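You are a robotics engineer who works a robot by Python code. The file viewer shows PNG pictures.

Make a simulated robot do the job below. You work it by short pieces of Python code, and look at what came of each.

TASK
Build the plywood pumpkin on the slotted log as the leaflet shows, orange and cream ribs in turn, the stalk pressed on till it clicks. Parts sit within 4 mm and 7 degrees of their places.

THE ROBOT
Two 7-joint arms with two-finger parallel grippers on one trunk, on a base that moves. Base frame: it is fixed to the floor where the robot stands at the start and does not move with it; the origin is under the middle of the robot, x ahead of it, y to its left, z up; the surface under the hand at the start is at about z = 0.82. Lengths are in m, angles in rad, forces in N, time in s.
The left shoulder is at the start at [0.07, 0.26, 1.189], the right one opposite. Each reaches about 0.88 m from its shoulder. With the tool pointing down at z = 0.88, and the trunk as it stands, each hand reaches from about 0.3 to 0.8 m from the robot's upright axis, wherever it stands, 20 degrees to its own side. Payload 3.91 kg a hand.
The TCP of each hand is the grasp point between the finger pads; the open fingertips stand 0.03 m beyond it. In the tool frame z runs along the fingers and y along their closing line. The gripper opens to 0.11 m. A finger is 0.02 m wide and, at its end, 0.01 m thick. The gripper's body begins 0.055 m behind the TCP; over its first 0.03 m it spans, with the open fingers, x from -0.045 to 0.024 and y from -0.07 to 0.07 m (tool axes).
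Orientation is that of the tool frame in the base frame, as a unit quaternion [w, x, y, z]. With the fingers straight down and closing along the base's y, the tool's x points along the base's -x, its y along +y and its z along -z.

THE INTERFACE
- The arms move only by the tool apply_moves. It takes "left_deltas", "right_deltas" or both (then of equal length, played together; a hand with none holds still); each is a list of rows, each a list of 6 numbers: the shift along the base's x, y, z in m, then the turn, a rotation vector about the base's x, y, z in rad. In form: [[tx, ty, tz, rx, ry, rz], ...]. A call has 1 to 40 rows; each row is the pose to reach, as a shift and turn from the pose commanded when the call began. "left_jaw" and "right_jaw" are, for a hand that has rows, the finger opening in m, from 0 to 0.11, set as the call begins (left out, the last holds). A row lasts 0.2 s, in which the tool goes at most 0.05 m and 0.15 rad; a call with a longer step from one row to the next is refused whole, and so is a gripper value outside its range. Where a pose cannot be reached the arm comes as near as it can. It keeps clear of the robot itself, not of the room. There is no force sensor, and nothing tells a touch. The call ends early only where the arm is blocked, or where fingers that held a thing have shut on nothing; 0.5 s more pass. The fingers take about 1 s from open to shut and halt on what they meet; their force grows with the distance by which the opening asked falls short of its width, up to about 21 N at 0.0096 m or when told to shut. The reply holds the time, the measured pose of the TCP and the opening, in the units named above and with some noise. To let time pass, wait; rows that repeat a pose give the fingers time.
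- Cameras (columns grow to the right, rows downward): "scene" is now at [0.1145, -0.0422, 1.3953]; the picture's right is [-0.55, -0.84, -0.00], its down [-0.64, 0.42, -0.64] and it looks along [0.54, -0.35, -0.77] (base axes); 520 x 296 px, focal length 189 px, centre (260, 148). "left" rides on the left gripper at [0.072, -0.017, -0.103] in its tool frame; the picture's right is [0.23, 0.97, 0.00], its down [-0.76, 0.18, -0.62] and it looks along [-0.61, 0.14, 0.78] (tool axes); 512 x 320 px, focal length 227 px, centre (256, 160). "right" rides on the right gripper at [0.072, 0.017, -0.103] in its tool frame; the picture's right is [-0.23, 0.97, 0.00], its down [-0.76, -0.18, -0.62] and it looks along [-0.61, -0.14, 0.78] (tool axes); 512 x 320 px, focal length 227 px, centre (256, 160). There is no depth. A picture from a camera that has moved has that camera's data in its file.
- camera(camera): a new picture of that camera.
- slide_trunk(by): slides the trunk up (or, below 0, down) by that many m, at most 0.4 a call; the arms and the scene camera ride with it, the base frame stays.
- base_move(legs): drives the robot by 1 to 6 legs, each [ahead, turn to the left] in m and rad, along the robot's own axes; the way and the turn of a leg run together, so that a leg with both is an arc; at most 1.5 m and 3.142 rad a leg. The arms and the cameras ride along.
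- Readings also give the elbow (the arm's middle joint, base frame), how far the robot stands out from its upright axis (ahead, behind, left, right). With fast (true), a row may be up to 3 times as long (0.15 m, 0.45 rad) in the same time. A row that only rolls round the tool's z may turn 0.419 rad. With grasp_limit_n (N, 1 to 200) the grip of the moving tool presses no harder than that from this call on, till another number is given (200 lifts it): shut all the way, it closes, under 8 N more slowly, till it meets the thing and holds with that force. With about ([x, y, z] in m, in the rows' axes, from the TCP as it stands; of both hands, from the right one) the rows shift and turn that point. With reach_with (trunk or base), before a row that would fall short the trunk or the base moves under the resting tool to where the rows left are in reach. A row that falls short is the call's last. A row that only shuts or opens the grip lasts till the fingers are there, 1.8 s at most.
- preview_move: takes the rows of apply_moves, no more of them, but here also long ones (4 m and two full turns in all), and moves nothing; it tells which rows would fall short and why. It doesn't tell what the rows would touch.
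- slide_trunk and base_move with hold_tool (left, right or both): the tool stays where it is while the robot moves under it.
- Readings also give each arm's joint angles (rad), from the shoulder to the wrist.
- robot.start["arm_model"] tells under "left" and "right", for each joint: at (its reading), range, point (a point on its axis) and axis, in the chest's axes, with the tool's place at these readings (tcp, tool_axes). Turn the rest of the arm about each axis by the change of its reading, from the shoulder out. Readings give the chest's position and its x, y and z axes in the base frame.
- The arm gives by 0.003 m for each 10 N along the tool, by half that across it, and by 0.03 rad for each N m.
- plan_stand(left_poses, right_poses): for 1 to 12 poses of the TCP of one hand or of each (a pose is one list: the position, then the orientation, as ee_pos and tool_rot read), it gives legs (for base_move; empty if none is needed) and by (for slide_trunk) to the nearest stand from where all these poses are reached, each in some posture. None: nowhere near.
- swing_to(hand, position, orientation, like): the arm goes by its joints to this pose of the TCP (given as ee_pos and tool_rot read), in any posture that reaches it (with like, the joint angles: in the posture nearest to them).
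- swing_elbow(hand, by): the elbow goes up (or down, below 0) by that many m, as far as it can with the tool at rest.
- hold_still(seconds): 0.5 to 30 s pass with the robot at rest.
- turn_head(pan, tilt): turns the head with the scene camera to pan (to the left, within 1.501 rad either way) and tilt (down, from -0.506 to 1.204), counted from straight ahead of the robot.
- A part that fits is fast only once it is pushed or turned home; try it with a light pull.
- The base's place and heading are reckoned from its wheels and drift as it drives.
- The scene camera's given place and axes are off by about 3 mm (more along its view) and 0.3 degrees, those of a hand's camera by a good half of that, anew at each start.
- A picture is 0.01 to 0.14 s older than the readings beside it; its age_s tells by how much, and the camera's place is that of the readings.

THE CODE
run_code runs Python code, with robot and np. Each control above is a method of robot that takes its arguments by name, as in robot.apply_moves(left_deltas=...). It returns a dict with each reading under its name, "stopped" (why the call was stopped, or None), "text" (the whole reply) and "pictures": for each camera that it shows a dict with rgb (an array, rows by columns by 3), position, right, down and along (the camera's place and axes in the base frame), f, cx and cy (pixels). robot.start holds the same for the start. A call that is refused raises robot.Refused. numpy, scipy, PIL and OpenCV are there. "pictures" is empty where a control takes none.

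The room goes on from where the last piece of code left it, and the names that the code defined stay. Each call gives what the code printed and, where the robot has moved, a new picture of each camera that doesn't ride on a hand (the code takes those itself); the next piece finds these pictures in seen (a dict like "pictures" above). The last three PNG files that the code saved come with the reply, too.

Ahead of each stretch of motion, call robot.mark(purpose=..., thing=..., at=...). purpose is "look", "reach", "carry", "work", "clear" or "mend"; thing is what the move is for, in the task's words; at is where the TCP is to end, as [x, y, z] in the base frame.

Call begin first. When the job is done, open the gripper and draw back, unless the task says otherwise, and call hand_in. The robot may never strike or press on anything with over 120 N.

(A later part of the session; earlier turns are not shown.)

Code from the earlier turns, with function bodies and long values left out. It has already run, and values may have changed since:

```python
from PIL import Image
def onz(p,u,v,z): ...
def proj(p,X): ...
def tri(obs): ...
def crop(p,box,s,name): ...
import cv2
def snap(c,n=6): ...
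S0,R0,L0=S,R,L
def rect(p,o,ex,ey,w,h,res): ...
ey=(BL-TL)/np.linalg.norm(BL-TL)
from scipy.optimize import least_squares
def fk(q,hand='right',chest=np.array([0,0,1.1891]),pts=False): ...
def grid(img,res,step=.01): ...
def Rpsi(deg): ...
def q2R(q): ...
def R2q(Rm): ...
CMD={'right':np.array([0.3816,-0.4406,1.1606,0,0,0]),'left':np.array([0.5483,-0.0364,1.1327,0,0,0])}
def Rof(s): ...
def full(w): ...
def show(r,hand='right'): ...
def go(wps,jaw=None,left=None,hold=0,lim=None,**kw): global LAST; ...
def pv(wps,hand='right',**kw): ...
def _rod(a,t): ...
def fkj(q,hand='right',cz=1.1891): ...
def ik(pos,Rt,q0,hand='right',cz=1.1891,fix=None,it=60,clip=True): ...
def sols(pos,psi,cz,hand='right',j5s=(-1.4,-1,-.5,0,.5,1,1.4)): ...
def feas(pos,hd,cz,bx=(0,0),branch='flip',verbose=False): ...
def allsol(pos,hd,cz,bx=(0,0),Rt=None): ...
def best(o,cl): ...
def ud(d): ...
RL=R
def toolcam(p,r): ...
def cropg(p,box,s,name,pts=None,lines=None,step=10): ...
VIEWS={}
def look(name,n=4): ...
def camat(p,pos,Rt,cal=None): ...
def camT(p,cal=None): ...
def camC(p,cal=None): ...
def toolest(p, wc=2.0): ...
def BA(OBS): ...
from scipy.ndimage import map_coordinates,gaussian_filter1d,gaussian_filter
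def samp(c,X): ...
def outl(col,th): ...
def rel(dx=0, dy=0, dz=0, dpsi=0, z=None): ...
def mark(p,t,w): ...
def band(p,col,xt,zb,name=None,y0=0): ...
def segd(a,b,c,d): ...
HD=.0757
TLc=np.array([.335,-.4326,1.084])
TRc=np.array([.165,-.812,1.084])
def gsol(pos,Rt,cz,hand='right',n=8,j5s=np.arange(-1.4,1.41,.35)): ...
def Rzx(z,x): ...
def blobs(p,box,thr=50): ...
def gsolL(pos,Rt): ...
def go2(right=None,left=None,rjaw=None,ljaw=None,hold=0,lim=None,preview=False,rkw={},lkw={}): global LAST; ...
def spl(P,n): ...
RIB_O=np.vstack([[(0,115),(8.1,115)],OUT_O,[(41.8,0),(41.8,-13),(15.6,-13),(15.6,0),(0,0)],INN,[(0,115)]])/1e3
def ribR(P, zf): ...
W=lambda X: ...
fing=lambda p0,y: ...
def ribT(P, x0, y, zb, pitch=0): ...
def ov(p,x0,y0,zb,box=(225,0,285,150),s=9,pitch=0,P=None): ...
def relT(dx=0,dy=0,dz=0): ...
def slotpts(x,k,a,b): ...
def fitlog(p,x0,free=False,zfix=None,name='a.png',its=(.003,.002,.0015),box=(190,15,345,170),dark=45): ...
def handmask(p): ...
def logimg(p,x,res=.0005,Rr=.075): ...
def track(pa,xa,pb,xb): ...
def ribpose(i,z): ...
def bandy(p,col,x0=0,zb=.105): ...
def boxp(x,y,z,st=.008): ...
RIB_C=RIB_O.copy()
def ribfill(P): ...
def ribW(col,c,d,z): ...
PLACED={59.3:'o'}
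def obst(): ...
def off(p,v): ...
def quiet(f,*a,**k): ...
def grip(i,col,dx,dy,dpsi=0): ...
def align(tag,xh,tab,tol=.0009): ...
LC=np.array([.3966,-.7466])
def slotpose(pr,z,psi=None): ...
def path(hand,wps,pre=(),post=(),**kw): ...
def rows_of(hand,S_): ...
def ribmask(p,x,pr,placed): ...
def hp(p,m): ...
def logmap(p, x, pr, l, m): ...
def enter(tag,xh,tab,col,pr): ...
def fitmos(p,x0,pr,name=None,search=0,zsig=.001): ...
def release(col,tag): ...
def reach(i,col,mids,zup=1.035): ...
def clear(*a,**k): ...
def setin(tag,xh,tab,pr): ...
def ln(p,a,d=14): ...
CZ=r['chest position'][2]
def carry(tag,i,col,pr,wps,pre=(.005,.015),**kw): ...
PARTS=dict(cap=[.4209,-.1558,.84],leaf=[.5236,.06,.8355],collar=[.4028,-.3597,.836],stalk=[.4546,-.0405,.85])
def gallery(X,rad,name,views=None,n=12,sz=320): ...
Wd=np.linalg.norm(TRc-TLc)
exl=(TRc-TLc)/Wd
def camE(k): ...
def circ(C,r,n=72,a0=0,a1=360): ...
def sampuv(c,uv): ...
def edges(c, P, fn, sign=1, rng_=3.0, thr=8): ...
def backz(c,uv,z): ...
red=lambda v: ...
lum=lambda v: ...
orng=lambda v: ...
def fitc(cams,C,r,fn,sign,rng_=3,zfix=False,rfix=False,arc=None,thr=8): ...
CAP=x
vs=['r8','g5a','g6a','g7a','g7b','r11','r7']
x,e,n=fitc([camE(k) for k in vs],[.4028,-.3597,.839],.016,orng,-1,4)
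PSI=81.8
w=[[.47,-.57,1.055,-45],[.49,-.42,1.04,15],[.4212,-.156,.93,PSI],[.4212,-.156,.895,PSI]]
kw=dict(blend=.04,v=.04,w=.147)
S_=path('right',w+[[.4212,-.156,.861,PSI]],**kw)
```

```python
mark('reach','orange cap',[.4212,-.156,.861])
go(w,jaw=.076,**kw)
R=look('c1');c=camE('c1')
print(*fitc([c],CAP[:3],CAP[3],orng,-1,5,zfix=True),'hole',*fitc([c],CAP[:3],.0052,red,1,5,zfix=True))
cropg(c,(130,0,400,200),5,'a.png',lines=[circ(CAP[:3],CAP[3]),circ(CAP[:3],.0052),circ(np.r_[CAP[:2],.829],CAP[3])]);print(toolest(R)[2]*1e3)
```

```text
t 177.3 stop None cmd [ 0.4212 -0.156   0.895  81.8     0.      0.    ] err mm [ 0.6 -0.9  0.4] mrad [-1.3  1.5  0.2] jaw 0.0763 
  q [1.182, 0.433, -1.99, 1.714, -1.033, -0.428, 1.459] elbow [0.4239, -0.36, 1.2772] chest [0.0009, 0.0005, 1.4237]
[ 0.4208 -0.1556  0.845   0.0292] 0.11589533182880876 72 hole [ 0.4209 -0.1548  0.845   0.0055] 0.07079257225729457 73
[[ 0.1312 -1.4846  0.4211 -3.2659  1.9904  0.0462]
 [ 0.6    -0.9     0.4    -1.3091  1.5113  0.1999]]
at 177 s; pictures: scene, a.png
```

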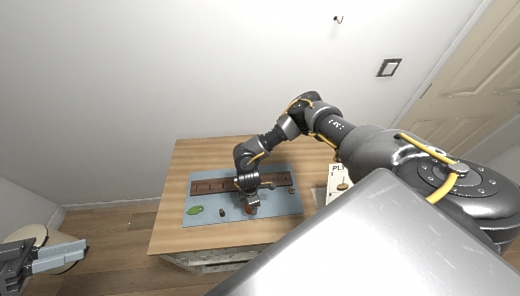

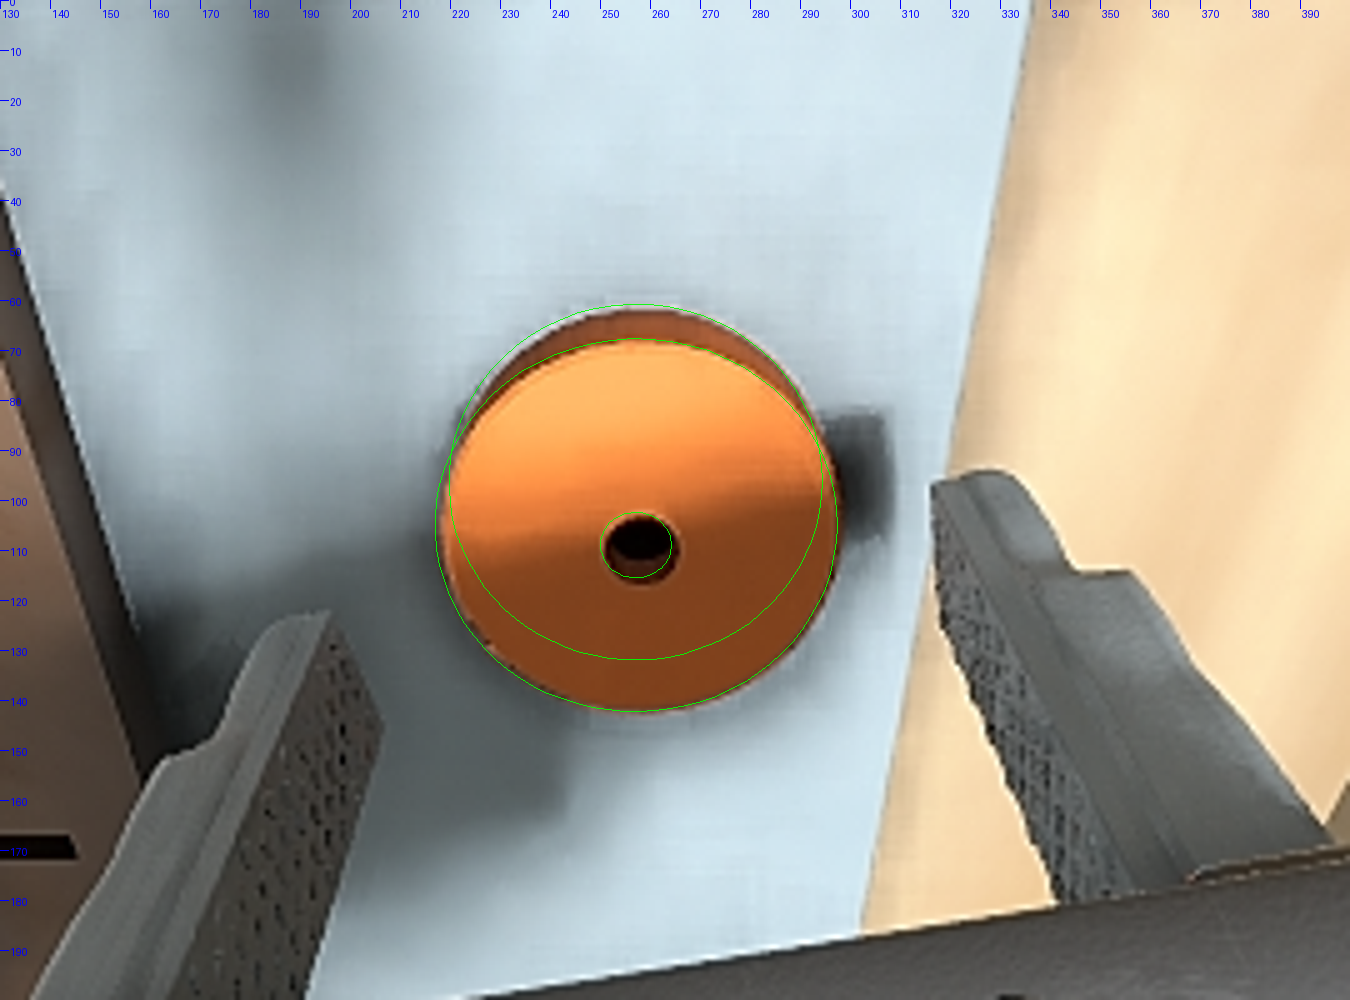

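```python
go([[.4208,-.1554,.8615,PSI]],v=.02,post=(.002,))
R=look('c2');c=camE('c2');print(toolest(R)[2]*1e3)
print(*fitc([c],[.4208,-.1556,.845],CAP[3],orng,-1,5,zfix=True),'hole',*fitc([c],[.4208,-.1556,.8465],.0052,red,1,5,zfix=True))
xT,e,n=fitc([camT(R)],[0,0,.0165],CAP[3],orng,-1,5,rfix=True);print('tool',xT,e,n)
cropg(camT(R),(130,30,400,220),5,'a.png',lines=[circ(xT[:3],xT[3])])
assert np.abs(xT[:2]).max()<.003
go([rel()],jaw=0.0,hold=1)
R=look('c3');xT,e,n=fitc([camT(R)],[0,0,.0165],CAP[3],orng,-1,5,rfix=True);print('tool',xT,e,n)
xH,e,n=fitc([camT(R)],xT[:3]-[0,0,.0015],.0054,red,1,4,zfix=True);print('hole',xH,e,n)
cropg(camT(R),(170,60,350,210),7,'b.png',lines=[circ(xT[:3],xT[3]),circ(xH[:3],xH[3]),circ(xT[:3]+[0,0,.016],xT[3])])
```

```text
t 178.5 stop None cmd [ 0.4208 -0.1554  0.8615 81.8     0.      0.    ] err mm [-0.9  0.5 -0.5] mrad [-1.3  1.5 -1.3] jaw 0.0763 
  q [1.117, 0.408, -2.0, 1.611, -0.967, -0.438, 1.379] elbow [0.4135, -0.3554, 1.2562] chest [0.0009, 0.0006, 1.4236]
[[-1.1603  0.5151 -0.0908 -1.1032  0.5392 -0.8081]
 [-0.9     0.5    -0.5    -1.31    1.5123 -1.3123]]
[ 0.4208 -0.1568  0.845   0.0291] 0.13045427117323177 73 hole [ 0.4207 -0.1569  0.8465  0.0054] 0.06482871494880096 73
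tool [ 0.0011 -0.0008  0.017   0.0293] 0.10516121304000522 73
t 179.7 stop None cmd [ 0.4208 -0.1554  0.8615 81.8     0.      0.    ] err mm [-0.6  0.9  0. ] mrad [-1.3  1.5 -1.3] jaw 0.0585 
  q [1.117, 0.407, -1.998, 1.611, -0.969, -0.438, 1.381] elbow [0.417, -0.3548, 1.2547] chest [0.0009, 0.0006, 1.4236]
tool [0.0015 0.0002 0.0168 0.0293] 0.1539684534308614 72
hole [0.0015 0.0002 0.0153 0.0054] 0.06458416120284655 73
at 180 s; pictures: scene, a.png, b.png
```

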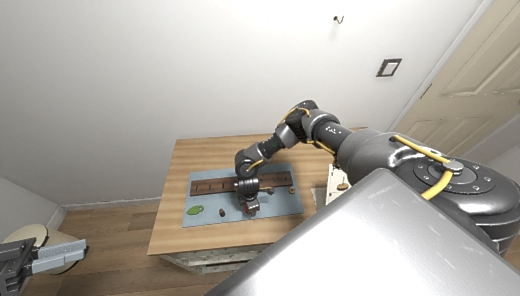

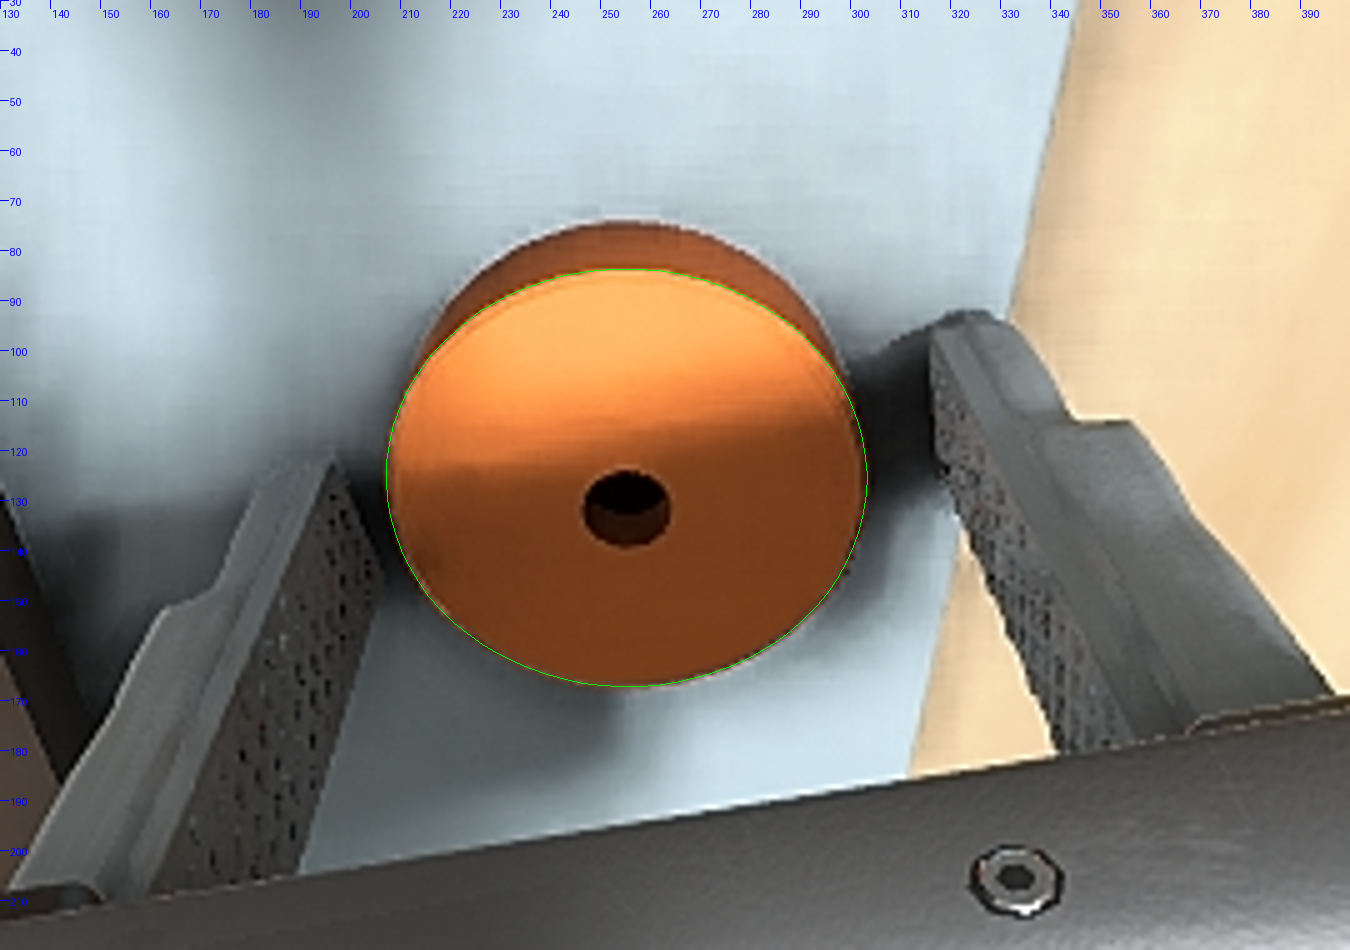

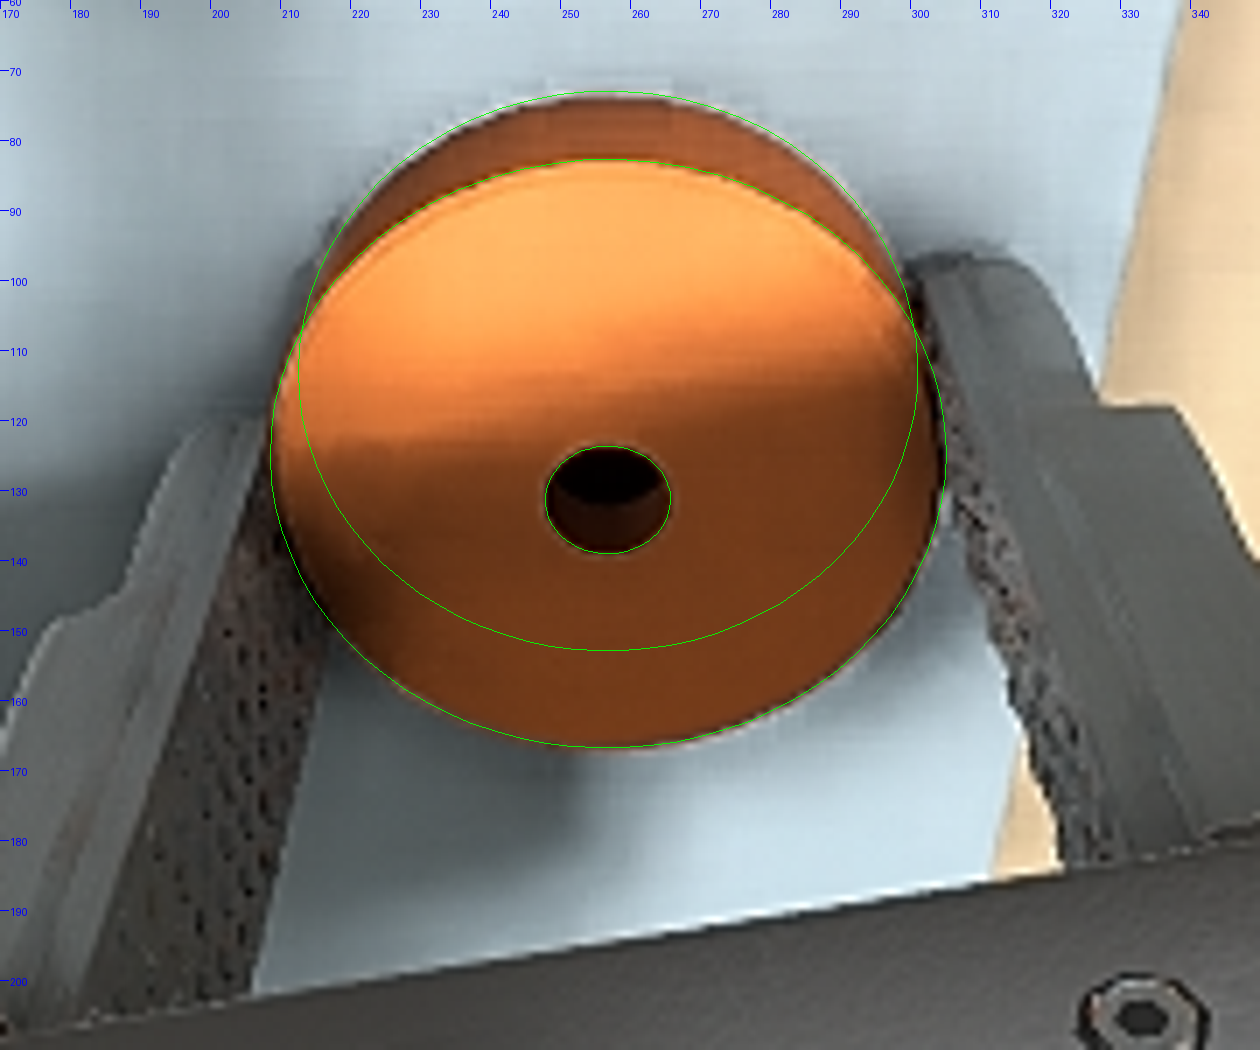

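```python
def rodpose(dx,z,psi=None,C=None):
    psi=PSI if psi is None else psi;C=LC if C is None else C
    return np.r_[C[:2]+dx*ud(psi)[:2],z,psi,0,0]
def disc(C,r,h):return np.vstack([circ(np.asarray(C)+[0,0,z],q,24) for z in(0,h) for q in (r,r*.6,r*.3)])
w=[rel(z=.91),[.465,-.42,1.03,PSI],rodpose(.14,1.058),rodpose(.046,1.058)]
kw=dict(blend=.04,v=.034,pre=(.004,))
r=pv(w,**kw);clear(w,disc(xT[:3],.0293,.016),.0585,blend=.04);assert 'every row' in r['text']
mark('carry','orange cap',rodpose(.0015,.995));go(w,hold=1,**kw)
R=look('c4',6);c=camE('c4');print(toolest(R)[2]*1e3)
xT,e,n=fitc([camT(R)],xT[:3],CAP[3],orng,-1,3,rfix=True);print('tool',xT,e,n)
xH,e,n=fitc([camT(R)],xH[:3],.0054,red,1,4,zfix=True);print('hole',xH,e,n)
cropg(c,(130,0,400,200),5,'a.png')
cropg(c,(200,15,290,105),12,'b.png',lines=[circ(np.r_[LC,1.015],.004),circ(np.r_[LC,.975],.0216)])
```

```text
21 every row is in reach
   ('held', 'rod') 0.0183 [ 0.403 -0.701  1.058 81.8  ]
   ('fing', 'rod') 0.0482 [ 0.403 -0.701  1.058 81.8  ]
   ('held', 'p59.3') 0.0502 [ 0.404 -0.698  1.058 81.8  ]
   ('held', 'p104.3') 0.0502 [ 0.404 -0.698  1.058 81.8  ]
   ('hand', 'leaflet') 0.0513 [ 0.45  -0.479  1.039 81.8  ]
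t 184.4 stop None cmd [ 0.4032 -0.7011  1.058  81.8     0.      0.    ] err mm [-2.2  0.3 -0.3] mrad [-1.3  1.5 -1.3] jaw 0.0585 
  q [1.531, 1.435, -1.955, 1.196, -1.171, 0.145, 0.012] elbow [0.197, -0.6192, 1.4103] chest [0.001, 0.0015, 1.4247]
[[-1.1289 -0.8892  1.1641 -3.2127  0.5262  0.7703]
 [-2.1609  0.2703 -0.3    -1.31    1.5123 -1.3123]]
tool [0.0012 0.0002 0.017  0.0293] 0.16655894951566122 54
hole [0.0023 0.0004 0.0153 0.0059] 0.14163396043249651 68
at 184 s; pictures: scene, a.png, b.png
```

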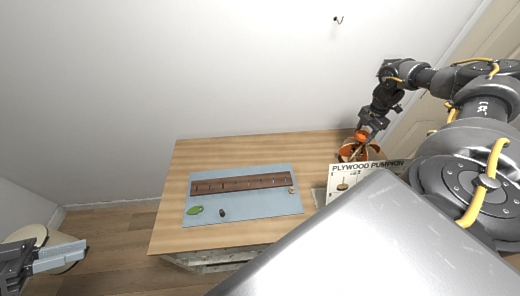

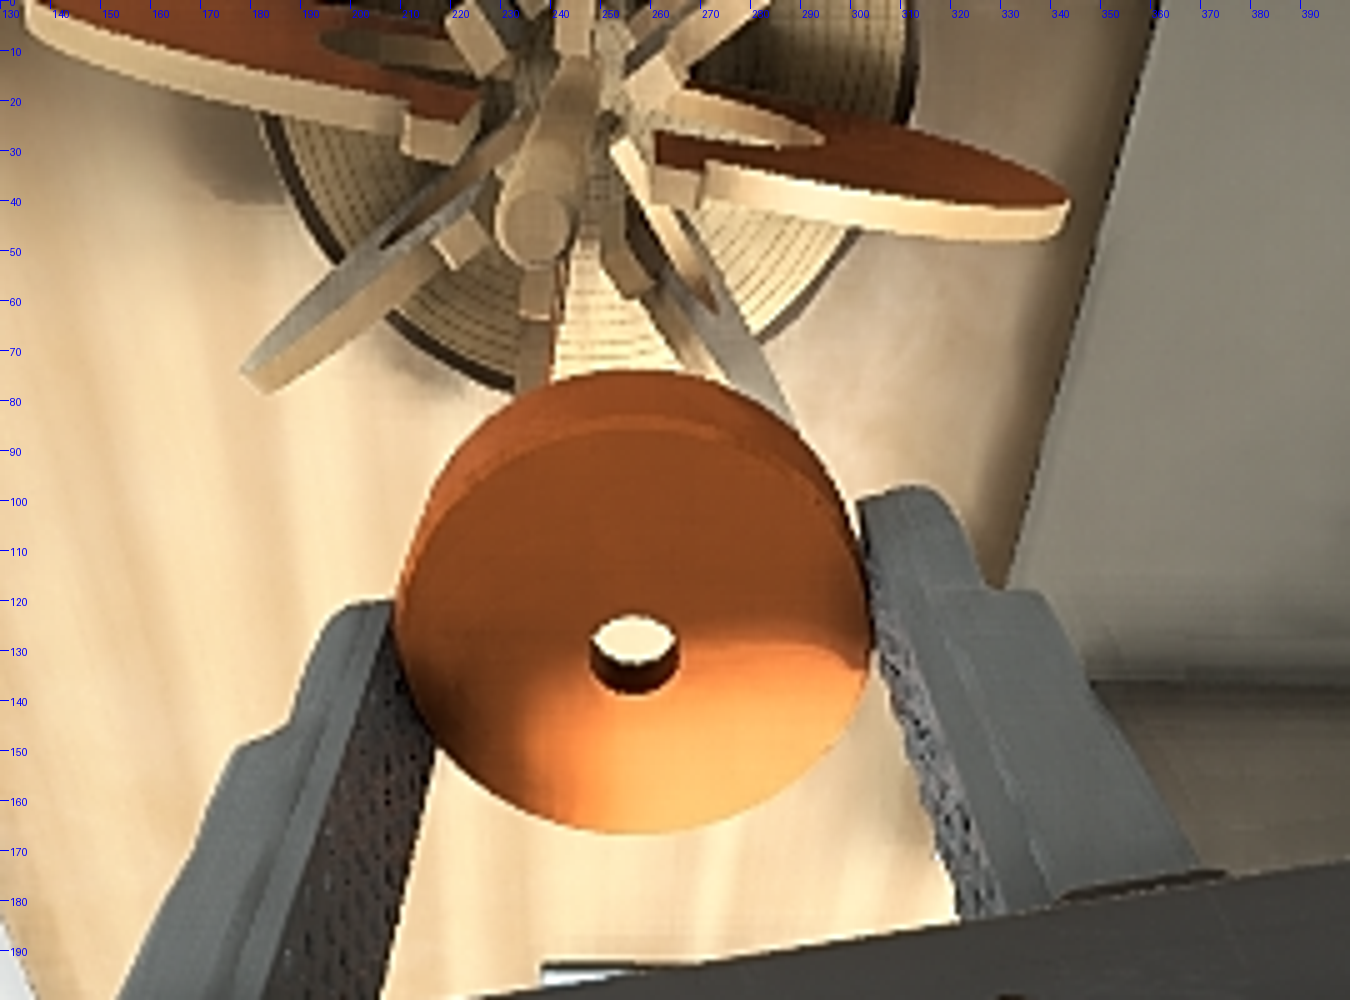

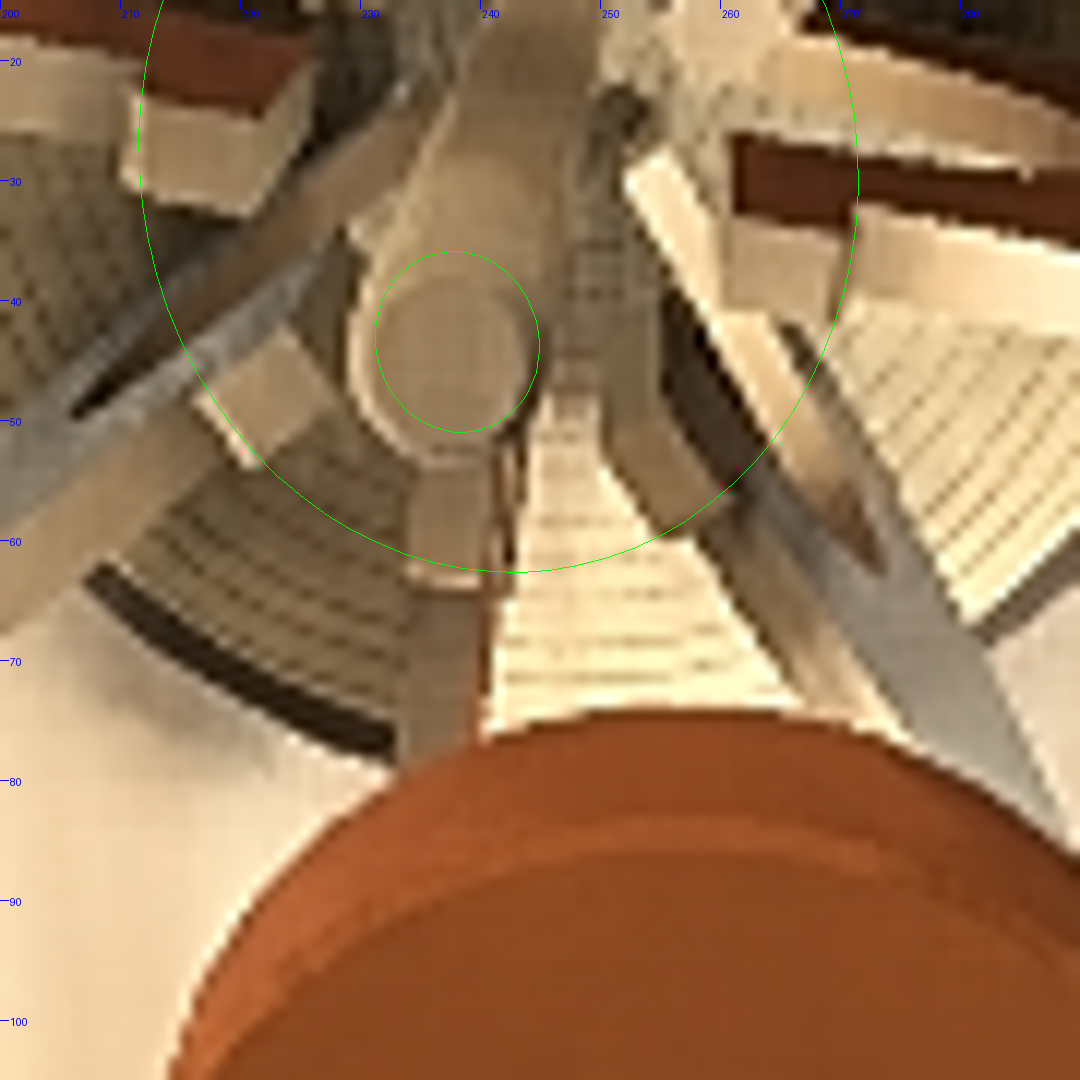

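```python
def edgec(c,P,rng_=2.,thr=8):
    uv=proj(c,P);t=np.gradient(uv,axis=0);t/=np.linalg.norm(t,axis=1)[:,None];n=np.stack([t[:,1],-t[:,0]],1)
    s=np.arange(-rng_-.5,rng_+.51,.1);v=sampuv(c,uv[:,None]+s[None,:,None]*n[:,None])
    g=np.linalg.norm(v[:,10:]-v[:,:-10],axis=-1);sm=s[5:-5];i=g.argmax(1);ok=(g.max(1)>thr)&(i>0)&(i<len(sm)-1)
    return uv+sm[i][:,None]*n,n,ok
def gsum(c,P,m=None):
    uv=proj(c,P);t=np.gradient(uv,axis=0);t/=np.linalg.norm(t,axis=1)[:,None];n=np.stack([t[:,1],-t[:,0]],1)
    g=np.sqrt(np.linalg.norm(sampuv(c,uv+.5*n)-sampuv(c,uv-.5*n),axis=-1));return g.sum() if m is None else g[m].sum()
def occl(p,jaw,heldpts=()):
    c=camT(p);M=np.zeros((320,512),np.uint8)
    hull=lambda X:cv2.fillConvexPoly(M,cv2.convexHull(np.round(proj(c,X)).astype(np.int32)),1)
    for s in(1,-1):
        hull(boxp((-.01,.01),(s*jaw/2,s*(jaw/2+.011)),(0,.031)));hull(boxp((-.011,.011),(s*jaw/2,s*(jaw/2+.02)),(-.055,.008)))
    for X in heldpts:hull(X)
    cv2.fillConvexPoly(M,np.array([[0,230],[512,155],[512,320],[0,320]],np.int32),1)
    M=cv2.dilate(M,np.ones((7,7),np.uint8));M[:3]=1;M[:,:3]=1;M[:,-3:]=1;return M
def vis(c,M,P):
    uv=proj(c,P).astype(int);return M[np.clip(uv[:,1],0,319),np.clip(uv[:,0],0,511)]==0
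def ribline(d,C,par,side,yaw=0):
    P=(RIB_O if PLACED[d]=='o' else RIB_C)+[.0135,.86];P=P[2:-1];P=P[(P[:,1]>.942)]
    r=np.arange(.027,P[:,0].max(),.001);z=np.interp(r,P[:,0],P[:,1]);a=d+yaw
    lat=side*.0025+par[0]*(z-.855)/.105+par[1]*(r-.05)
    return np.c_[C[0]+0*r,C[1]+0*r,z]+r[:,None]*ud(a)+lat[:,None]*ud(a+90)
def fitrib(c,M,d,C,yaw=0):
    ms={s:vis(c,M,ribline(d,C,(0,0),s,yaw)) for s in(1,-1)}
    if min(m.sum() for m in ms.values())<12:return None
    a=max(np.arange(-.005,.0051,.00025),key=lambda a:sum(gsum(c,ribline(d,C,(a,0),s,yaw),ms[s]) for s in(1,-1)));x=np.array([a,0])
    for it in range(2):
        E={s:edgec(c,ribline(d,C,x,s,yaw),1.5) for s in(1,-1)}
        f=lambda x:np.r_[np.concatenate([((proj(c,ribline(d,C,x,s,yaw))-E[s][0])*E[s][1]).sum(1)[E[s][2]&ms[s]] for s in(1,-1)]),x[1]/.01*.5]
        s_=least_squares(f,x,loss='soft_l1',f_scale=.4,x_scale=[.001,.01]);x=s_.x
    return x
def fitC(c,M,C,RP,search=.003):
    ms={(d,s):vis(c,M,ribline(d,C,RP[d],s)) for d in RP for s in(1,-1)};ms={k:m for k,m in ms.items() if m.sum()>5}
    g=np.arange(-search,search+1e-6,.001)
    x=np.r_[max((C[:2]+[a,b] for a in g for b in g),key=lambda Q:sum(gsum(c,ribline(d,Q,RP[d],s),m) for (d,s),m in ms.items())),0]
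    for it in range(3):
        E={(d,s):edgec(c,ribline(d,x,RP[d],s,x[2]),1.5) for d,s in ms}
        f=lambda x:np.r_[np.concatenate([((proj(c,ribline(d,x,RP[d],s,x[2]))-E[d,s][0])*E[d,s][1]).sum(1)[E[d,s][2]&m] for (d,s),m in ms.items()]),np.full(20,x[2]/.12*.3)]
        s_=least_squares(f,x,loss='soft_l1',f_scale=.4,x_scale=[.001,.001,.1]);x=s_.x
    print('ribs used',{k:int(m.sum()) for k,m in ms.items() if k[1]==1},'res',np.round(np.median(np.abs(s_.fun)),2),'yaw',round(x[2],2))
    return x
from scipy.optimize import minimize
def fitrod(c,C,z=1.015,r=.0037):
    g=np.arange(-.003,.0031,.00025)
    x=max((np.r_[C[:2]+[a,b],r] for a in g for b in g),key=lambda x:gsum(c,circ([x[0],x[1],z],x[2],48))+gsum(c,circ([x[0],x[1],z-.0013],.0049,48)))
    x=minimize(lambda x:-gsum(c,circ([x[0]/1e3,x[1]/1e3,z],x[2]/1e3,48)),x*1e3,method='Nelder-Mead',options=dict(initial_simplex=x*1e3+np.vstack([np.zeros(3),np.eye(3)*.1]))).x/1e3
    return x
c=camE('c4');xr=fitrod(c,LC);print('rod',xr*1e3);RC=xr[:2].copy()
M=occl(R,.0585,[disc(xT[:3],.0293,.016)])
RP={}
for d in PLACED:
    x=fitrib(c,M,d,RC)
    if x is not None:RP[d]=x;print(d,x*1e3)
def ribls(c,M,C,yaw=0):return [L_[vis(c,M,L_)] for d in RP for s in(1,-1) for L_ in [ribline(d,C,RP[d],s,yaw)] if vis(c,M,L_).sum()>1]
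cropg(c,(130,0,350,100),7,'a.png',lines=ribls(c,M,RC))
c2=dict(c);c2['rgb']=np.clip((c['avg']-70)*2,0,255).astype(np.uint8)
cropg(c2,(222,28,254,60),25,'b.png',lines=[circ(np.r_[RC,1.015],xr[2]),circ(np.r_[RC,1.0137],.0049)])
c=camE('top1');im1=cropg(c,(235,170,275,205),16,None,lines=[circ(np.r_[RC,1.015],xr[2]),circ(np.r_[RC,1.0137],.0049)])
c=camE('r0');im2=cropg(c,(15,115,55,150),16,None,lines=[circ(np.r_[RC,1.015],xr[2]),circ(np.r_[RC,1.0137],.0049)])
Image.fromarray(np.hstack([im1,im2])).save('c.png')
```

```text
rod [ 397.5551 -745.8219    3.9235]
329.3 [-0.4211 -5.8481]
149.3 [ -0.5409 -16.5184]
14.3 [ -0.5559 -15.9977]
at 184 s; pictures: a.png, b.png, c.png
```

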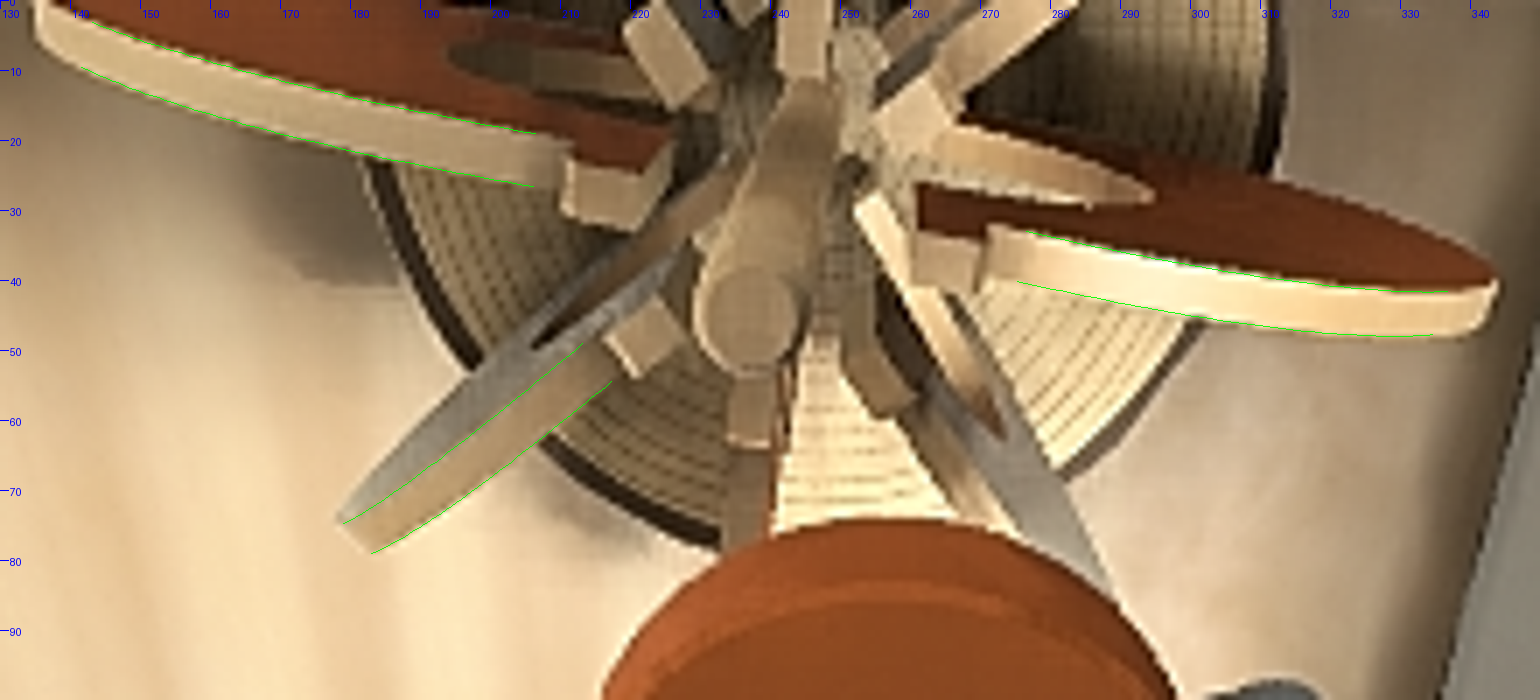

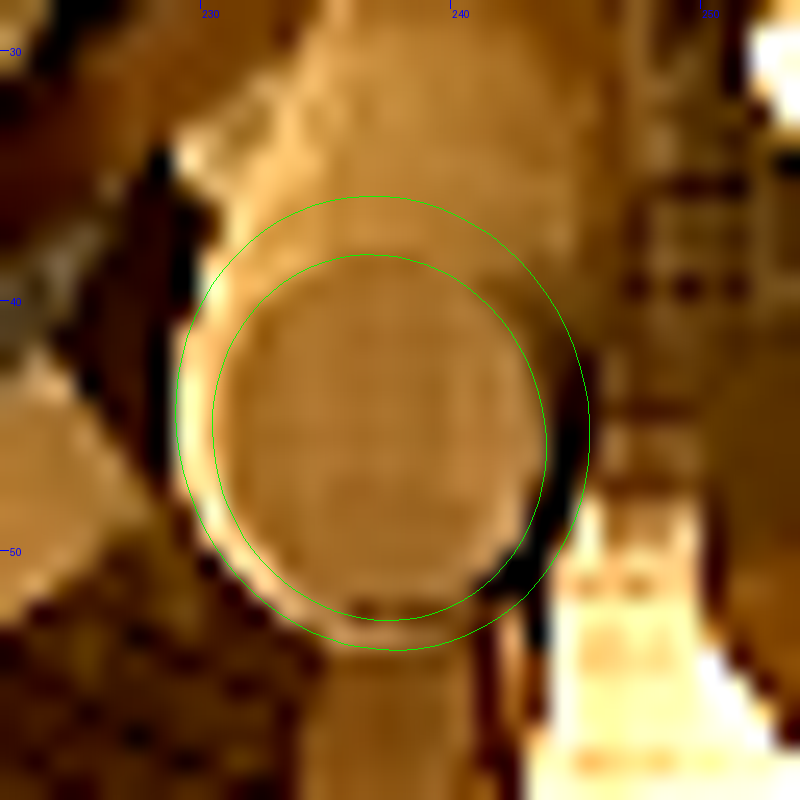

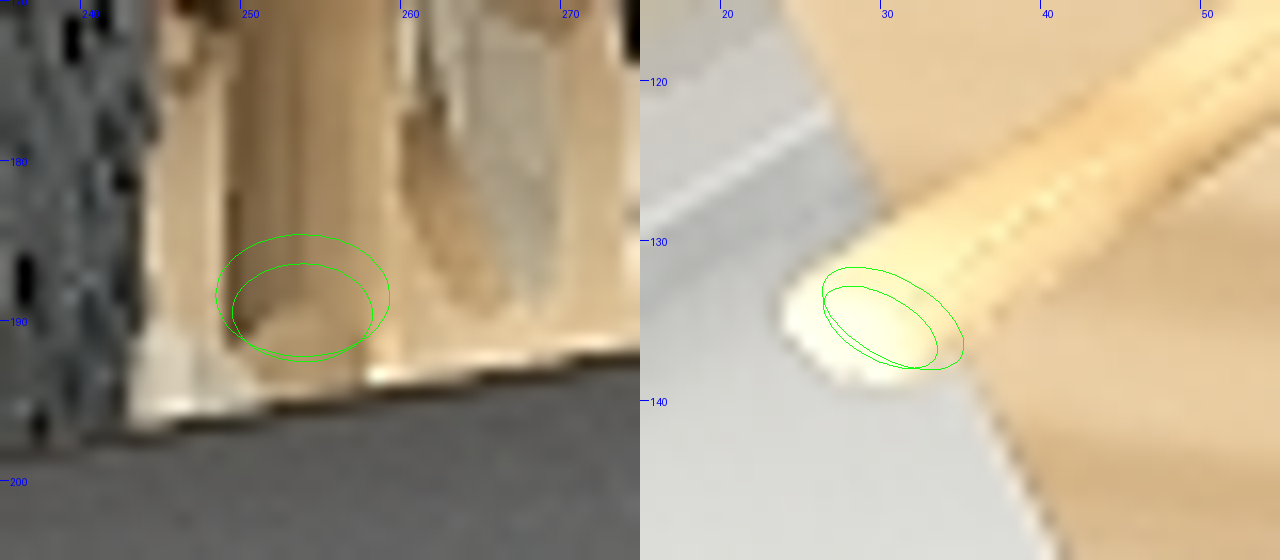

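```python
print(tri([(camE('c4'),237.1,45.4),(camE('top1'),253.8,192.0),(camE('r0'),27.5,135.8)]))
ZR=1.018
c=camE('c4');xr=fitrod(c,RC,ZR);print('rod',xr*1e3);RC=xr[:2].copy()
RP={d:x for d in PLACED for x in [fitrib(c,M,d,RC)] if x is not None};print(RP)
HOLE=np.array([.0013,.0002,.0155])
def over(C,hole,z,psi=None):
    psi=CMD['right'][3] if psi is None else psi
    return np.r_[C[:2]-(Rpsi(psi)@hole)[:2],z,psi,0,0]
go([over(RC,HOLE,1.056)],v=.02,hold=2)
def check(tag,hole,jaw,heldpts,box=(130,0,380,200),s=6):
    R=look(tag,6);pos,Rt,e=toolest(R);c=camE(tag);M=occl(R,jaw,heldpts);x=fitC(c,M,RC,RP)
    rt=Rt.T@(np.r_[x[:2],ZR]-pos);print('arm err',np.round(e*1e3,1).tolist(),'centre',np.round(x[:2]*1e3,1),'rod in tool',np.round(rt*1e3,2),'OFFSET',np.round((rt-hole)[:2]*1e3,2))
    cropg(c,box,s,'a.png',lines=ribls(c,M,x,x[2]));return R,c,M,x,rt
R,c,M,x,rt=check('c5',HOLE,.0585,[disc(xT[:3],.0293,.016)])
```

```text
(array([ 0.397 , -0.7465,  1.0173]), [array([ 0.16, -0.36]), array([-0.49, -0.05]), array([0.41, 0.4 ])])
rod [ 397.1106 -746.3205    3.843 ]
{329.3: array([ 0.0002, -0.0033]), 149.3: array([-0.0012, -0.0186]), 14.3: array([0., 0.])}
t 185.7 stop None cmd [ 0.3975 -0.7451  1.056  81.8     0.      0.    ] err mm [0.6 0.8 0.8] mrad [-1.3  1.5 -1.3] jaw 0.0585 
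  q [1.562, 1.375, -2.094, 0.967, -1.119, 0.29, -0.12] elbow [0.2164, -0.6113, 1.4093] chest [0.0009, 0.0015, 1.4248]
ribs used {(329.3, 1): 53, (149.3, 1): 36} res 0.11 yaw 0.01
arm err [[0.1, -0.5, -0.0, -2.6, 1.6, -0.1], [0.6, 0.8, 0.8, -1.3, 1.5, -1.3]] centre [ 396.8 -746.2] rod in tool [ 1.32  0.7  38.2 ] OFFSET [0.02 0.5 ]
at 186 s; pictures: scene, a.png
```

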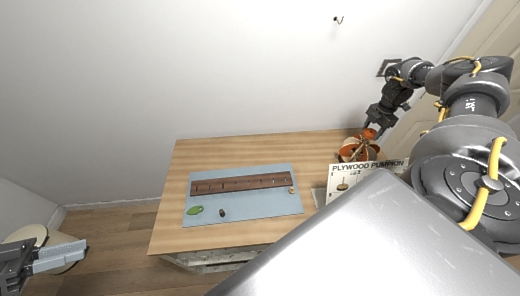

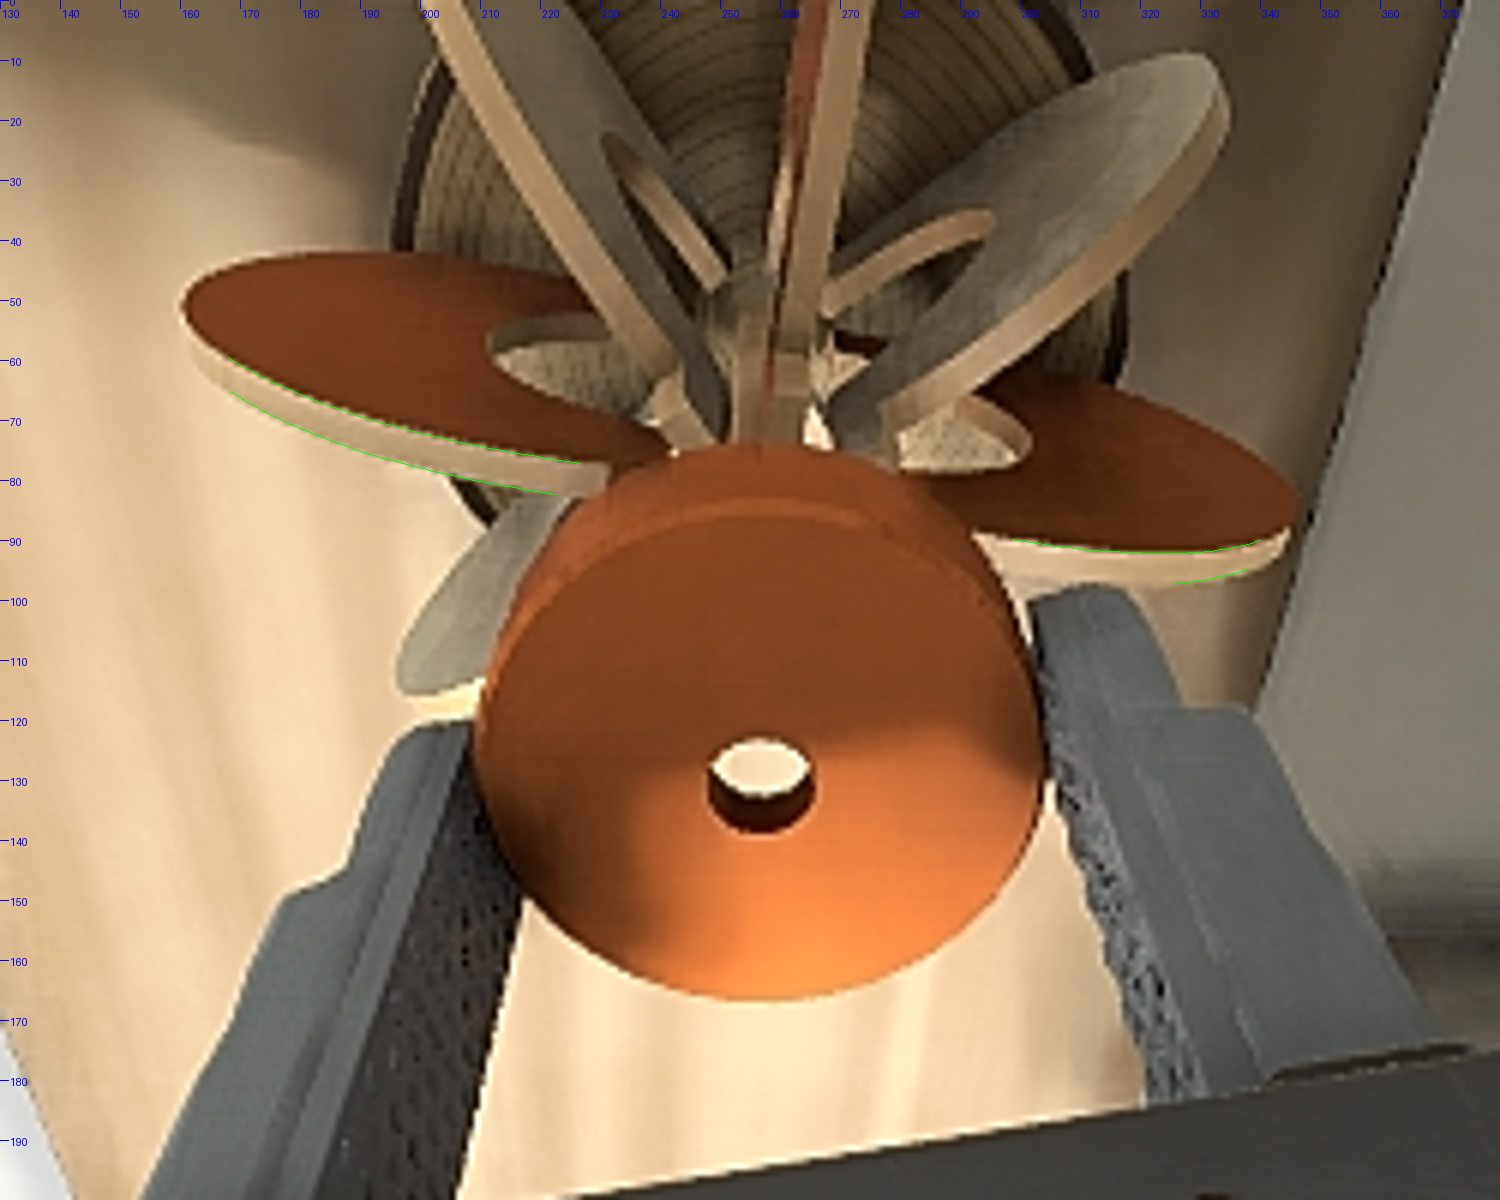

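```python
C5=(RC+x[:2])/2
for d in (284.3,239.3,194.3):RP[d]=fitrib(c,M,d,C5);print(d,RP[d]*1e3)
RP.pop(14.3)
cropg(c,(230,35,290,85),16,'b.png',lines=[circ(np.r_[C5,z],.0048) for z in (.87,.90,.93,.96)])
go([rel(0,.0002,z=1.037)],v=.006)
R,c,M,x,rt=check('c6',HOLE,.0585,[disc(xT[:3],.0293,.016)])
cropg(camT(R),(236,112,276,150),20,'c.png',lines=[circ(HOLE,.0054),circ(rt,.0037)])
```

```text
284.3 [ -0.5023 -10.5271]
239.3 [-0.6757 -3.2169]
194.3 [-0.756  -7.4649]
t 187.0 stop None cmd [ 0.3973 -0.745   1.037  81.8     0.      0.    ] err mm [-0.8 -0.1 -0.8] mrad [-1.3  1.5 -1.3] jaw 0.0585 
  q [1.487, 1.354, -2.096, 0.948, -1.049, 0.323, -0.094] elbow [0.2221, -0.6082, 1.4044] chest [0.0009, 0.0014, 1.4248]
ribs used {(329.3, 1): 50, (149.3, 1): 21, (284.3, 1): 48, (239.3, 1): 35, (194.3, 1): 48} res 0.11 yaw -0.02
arm err [[-1.6, -0.3, -0.2, -0.6, 0.7, -1.5], [-0.8, -0.1, -0.8, -1.3, 1.5, -1.3]] centre [ 396.7 -745.9] rod in tool [ 0.76 -0.12 18.76] OFFSET [-0.54 -0.32]
at 187 s; pictures: scene, b.png, a.png, c.png
```

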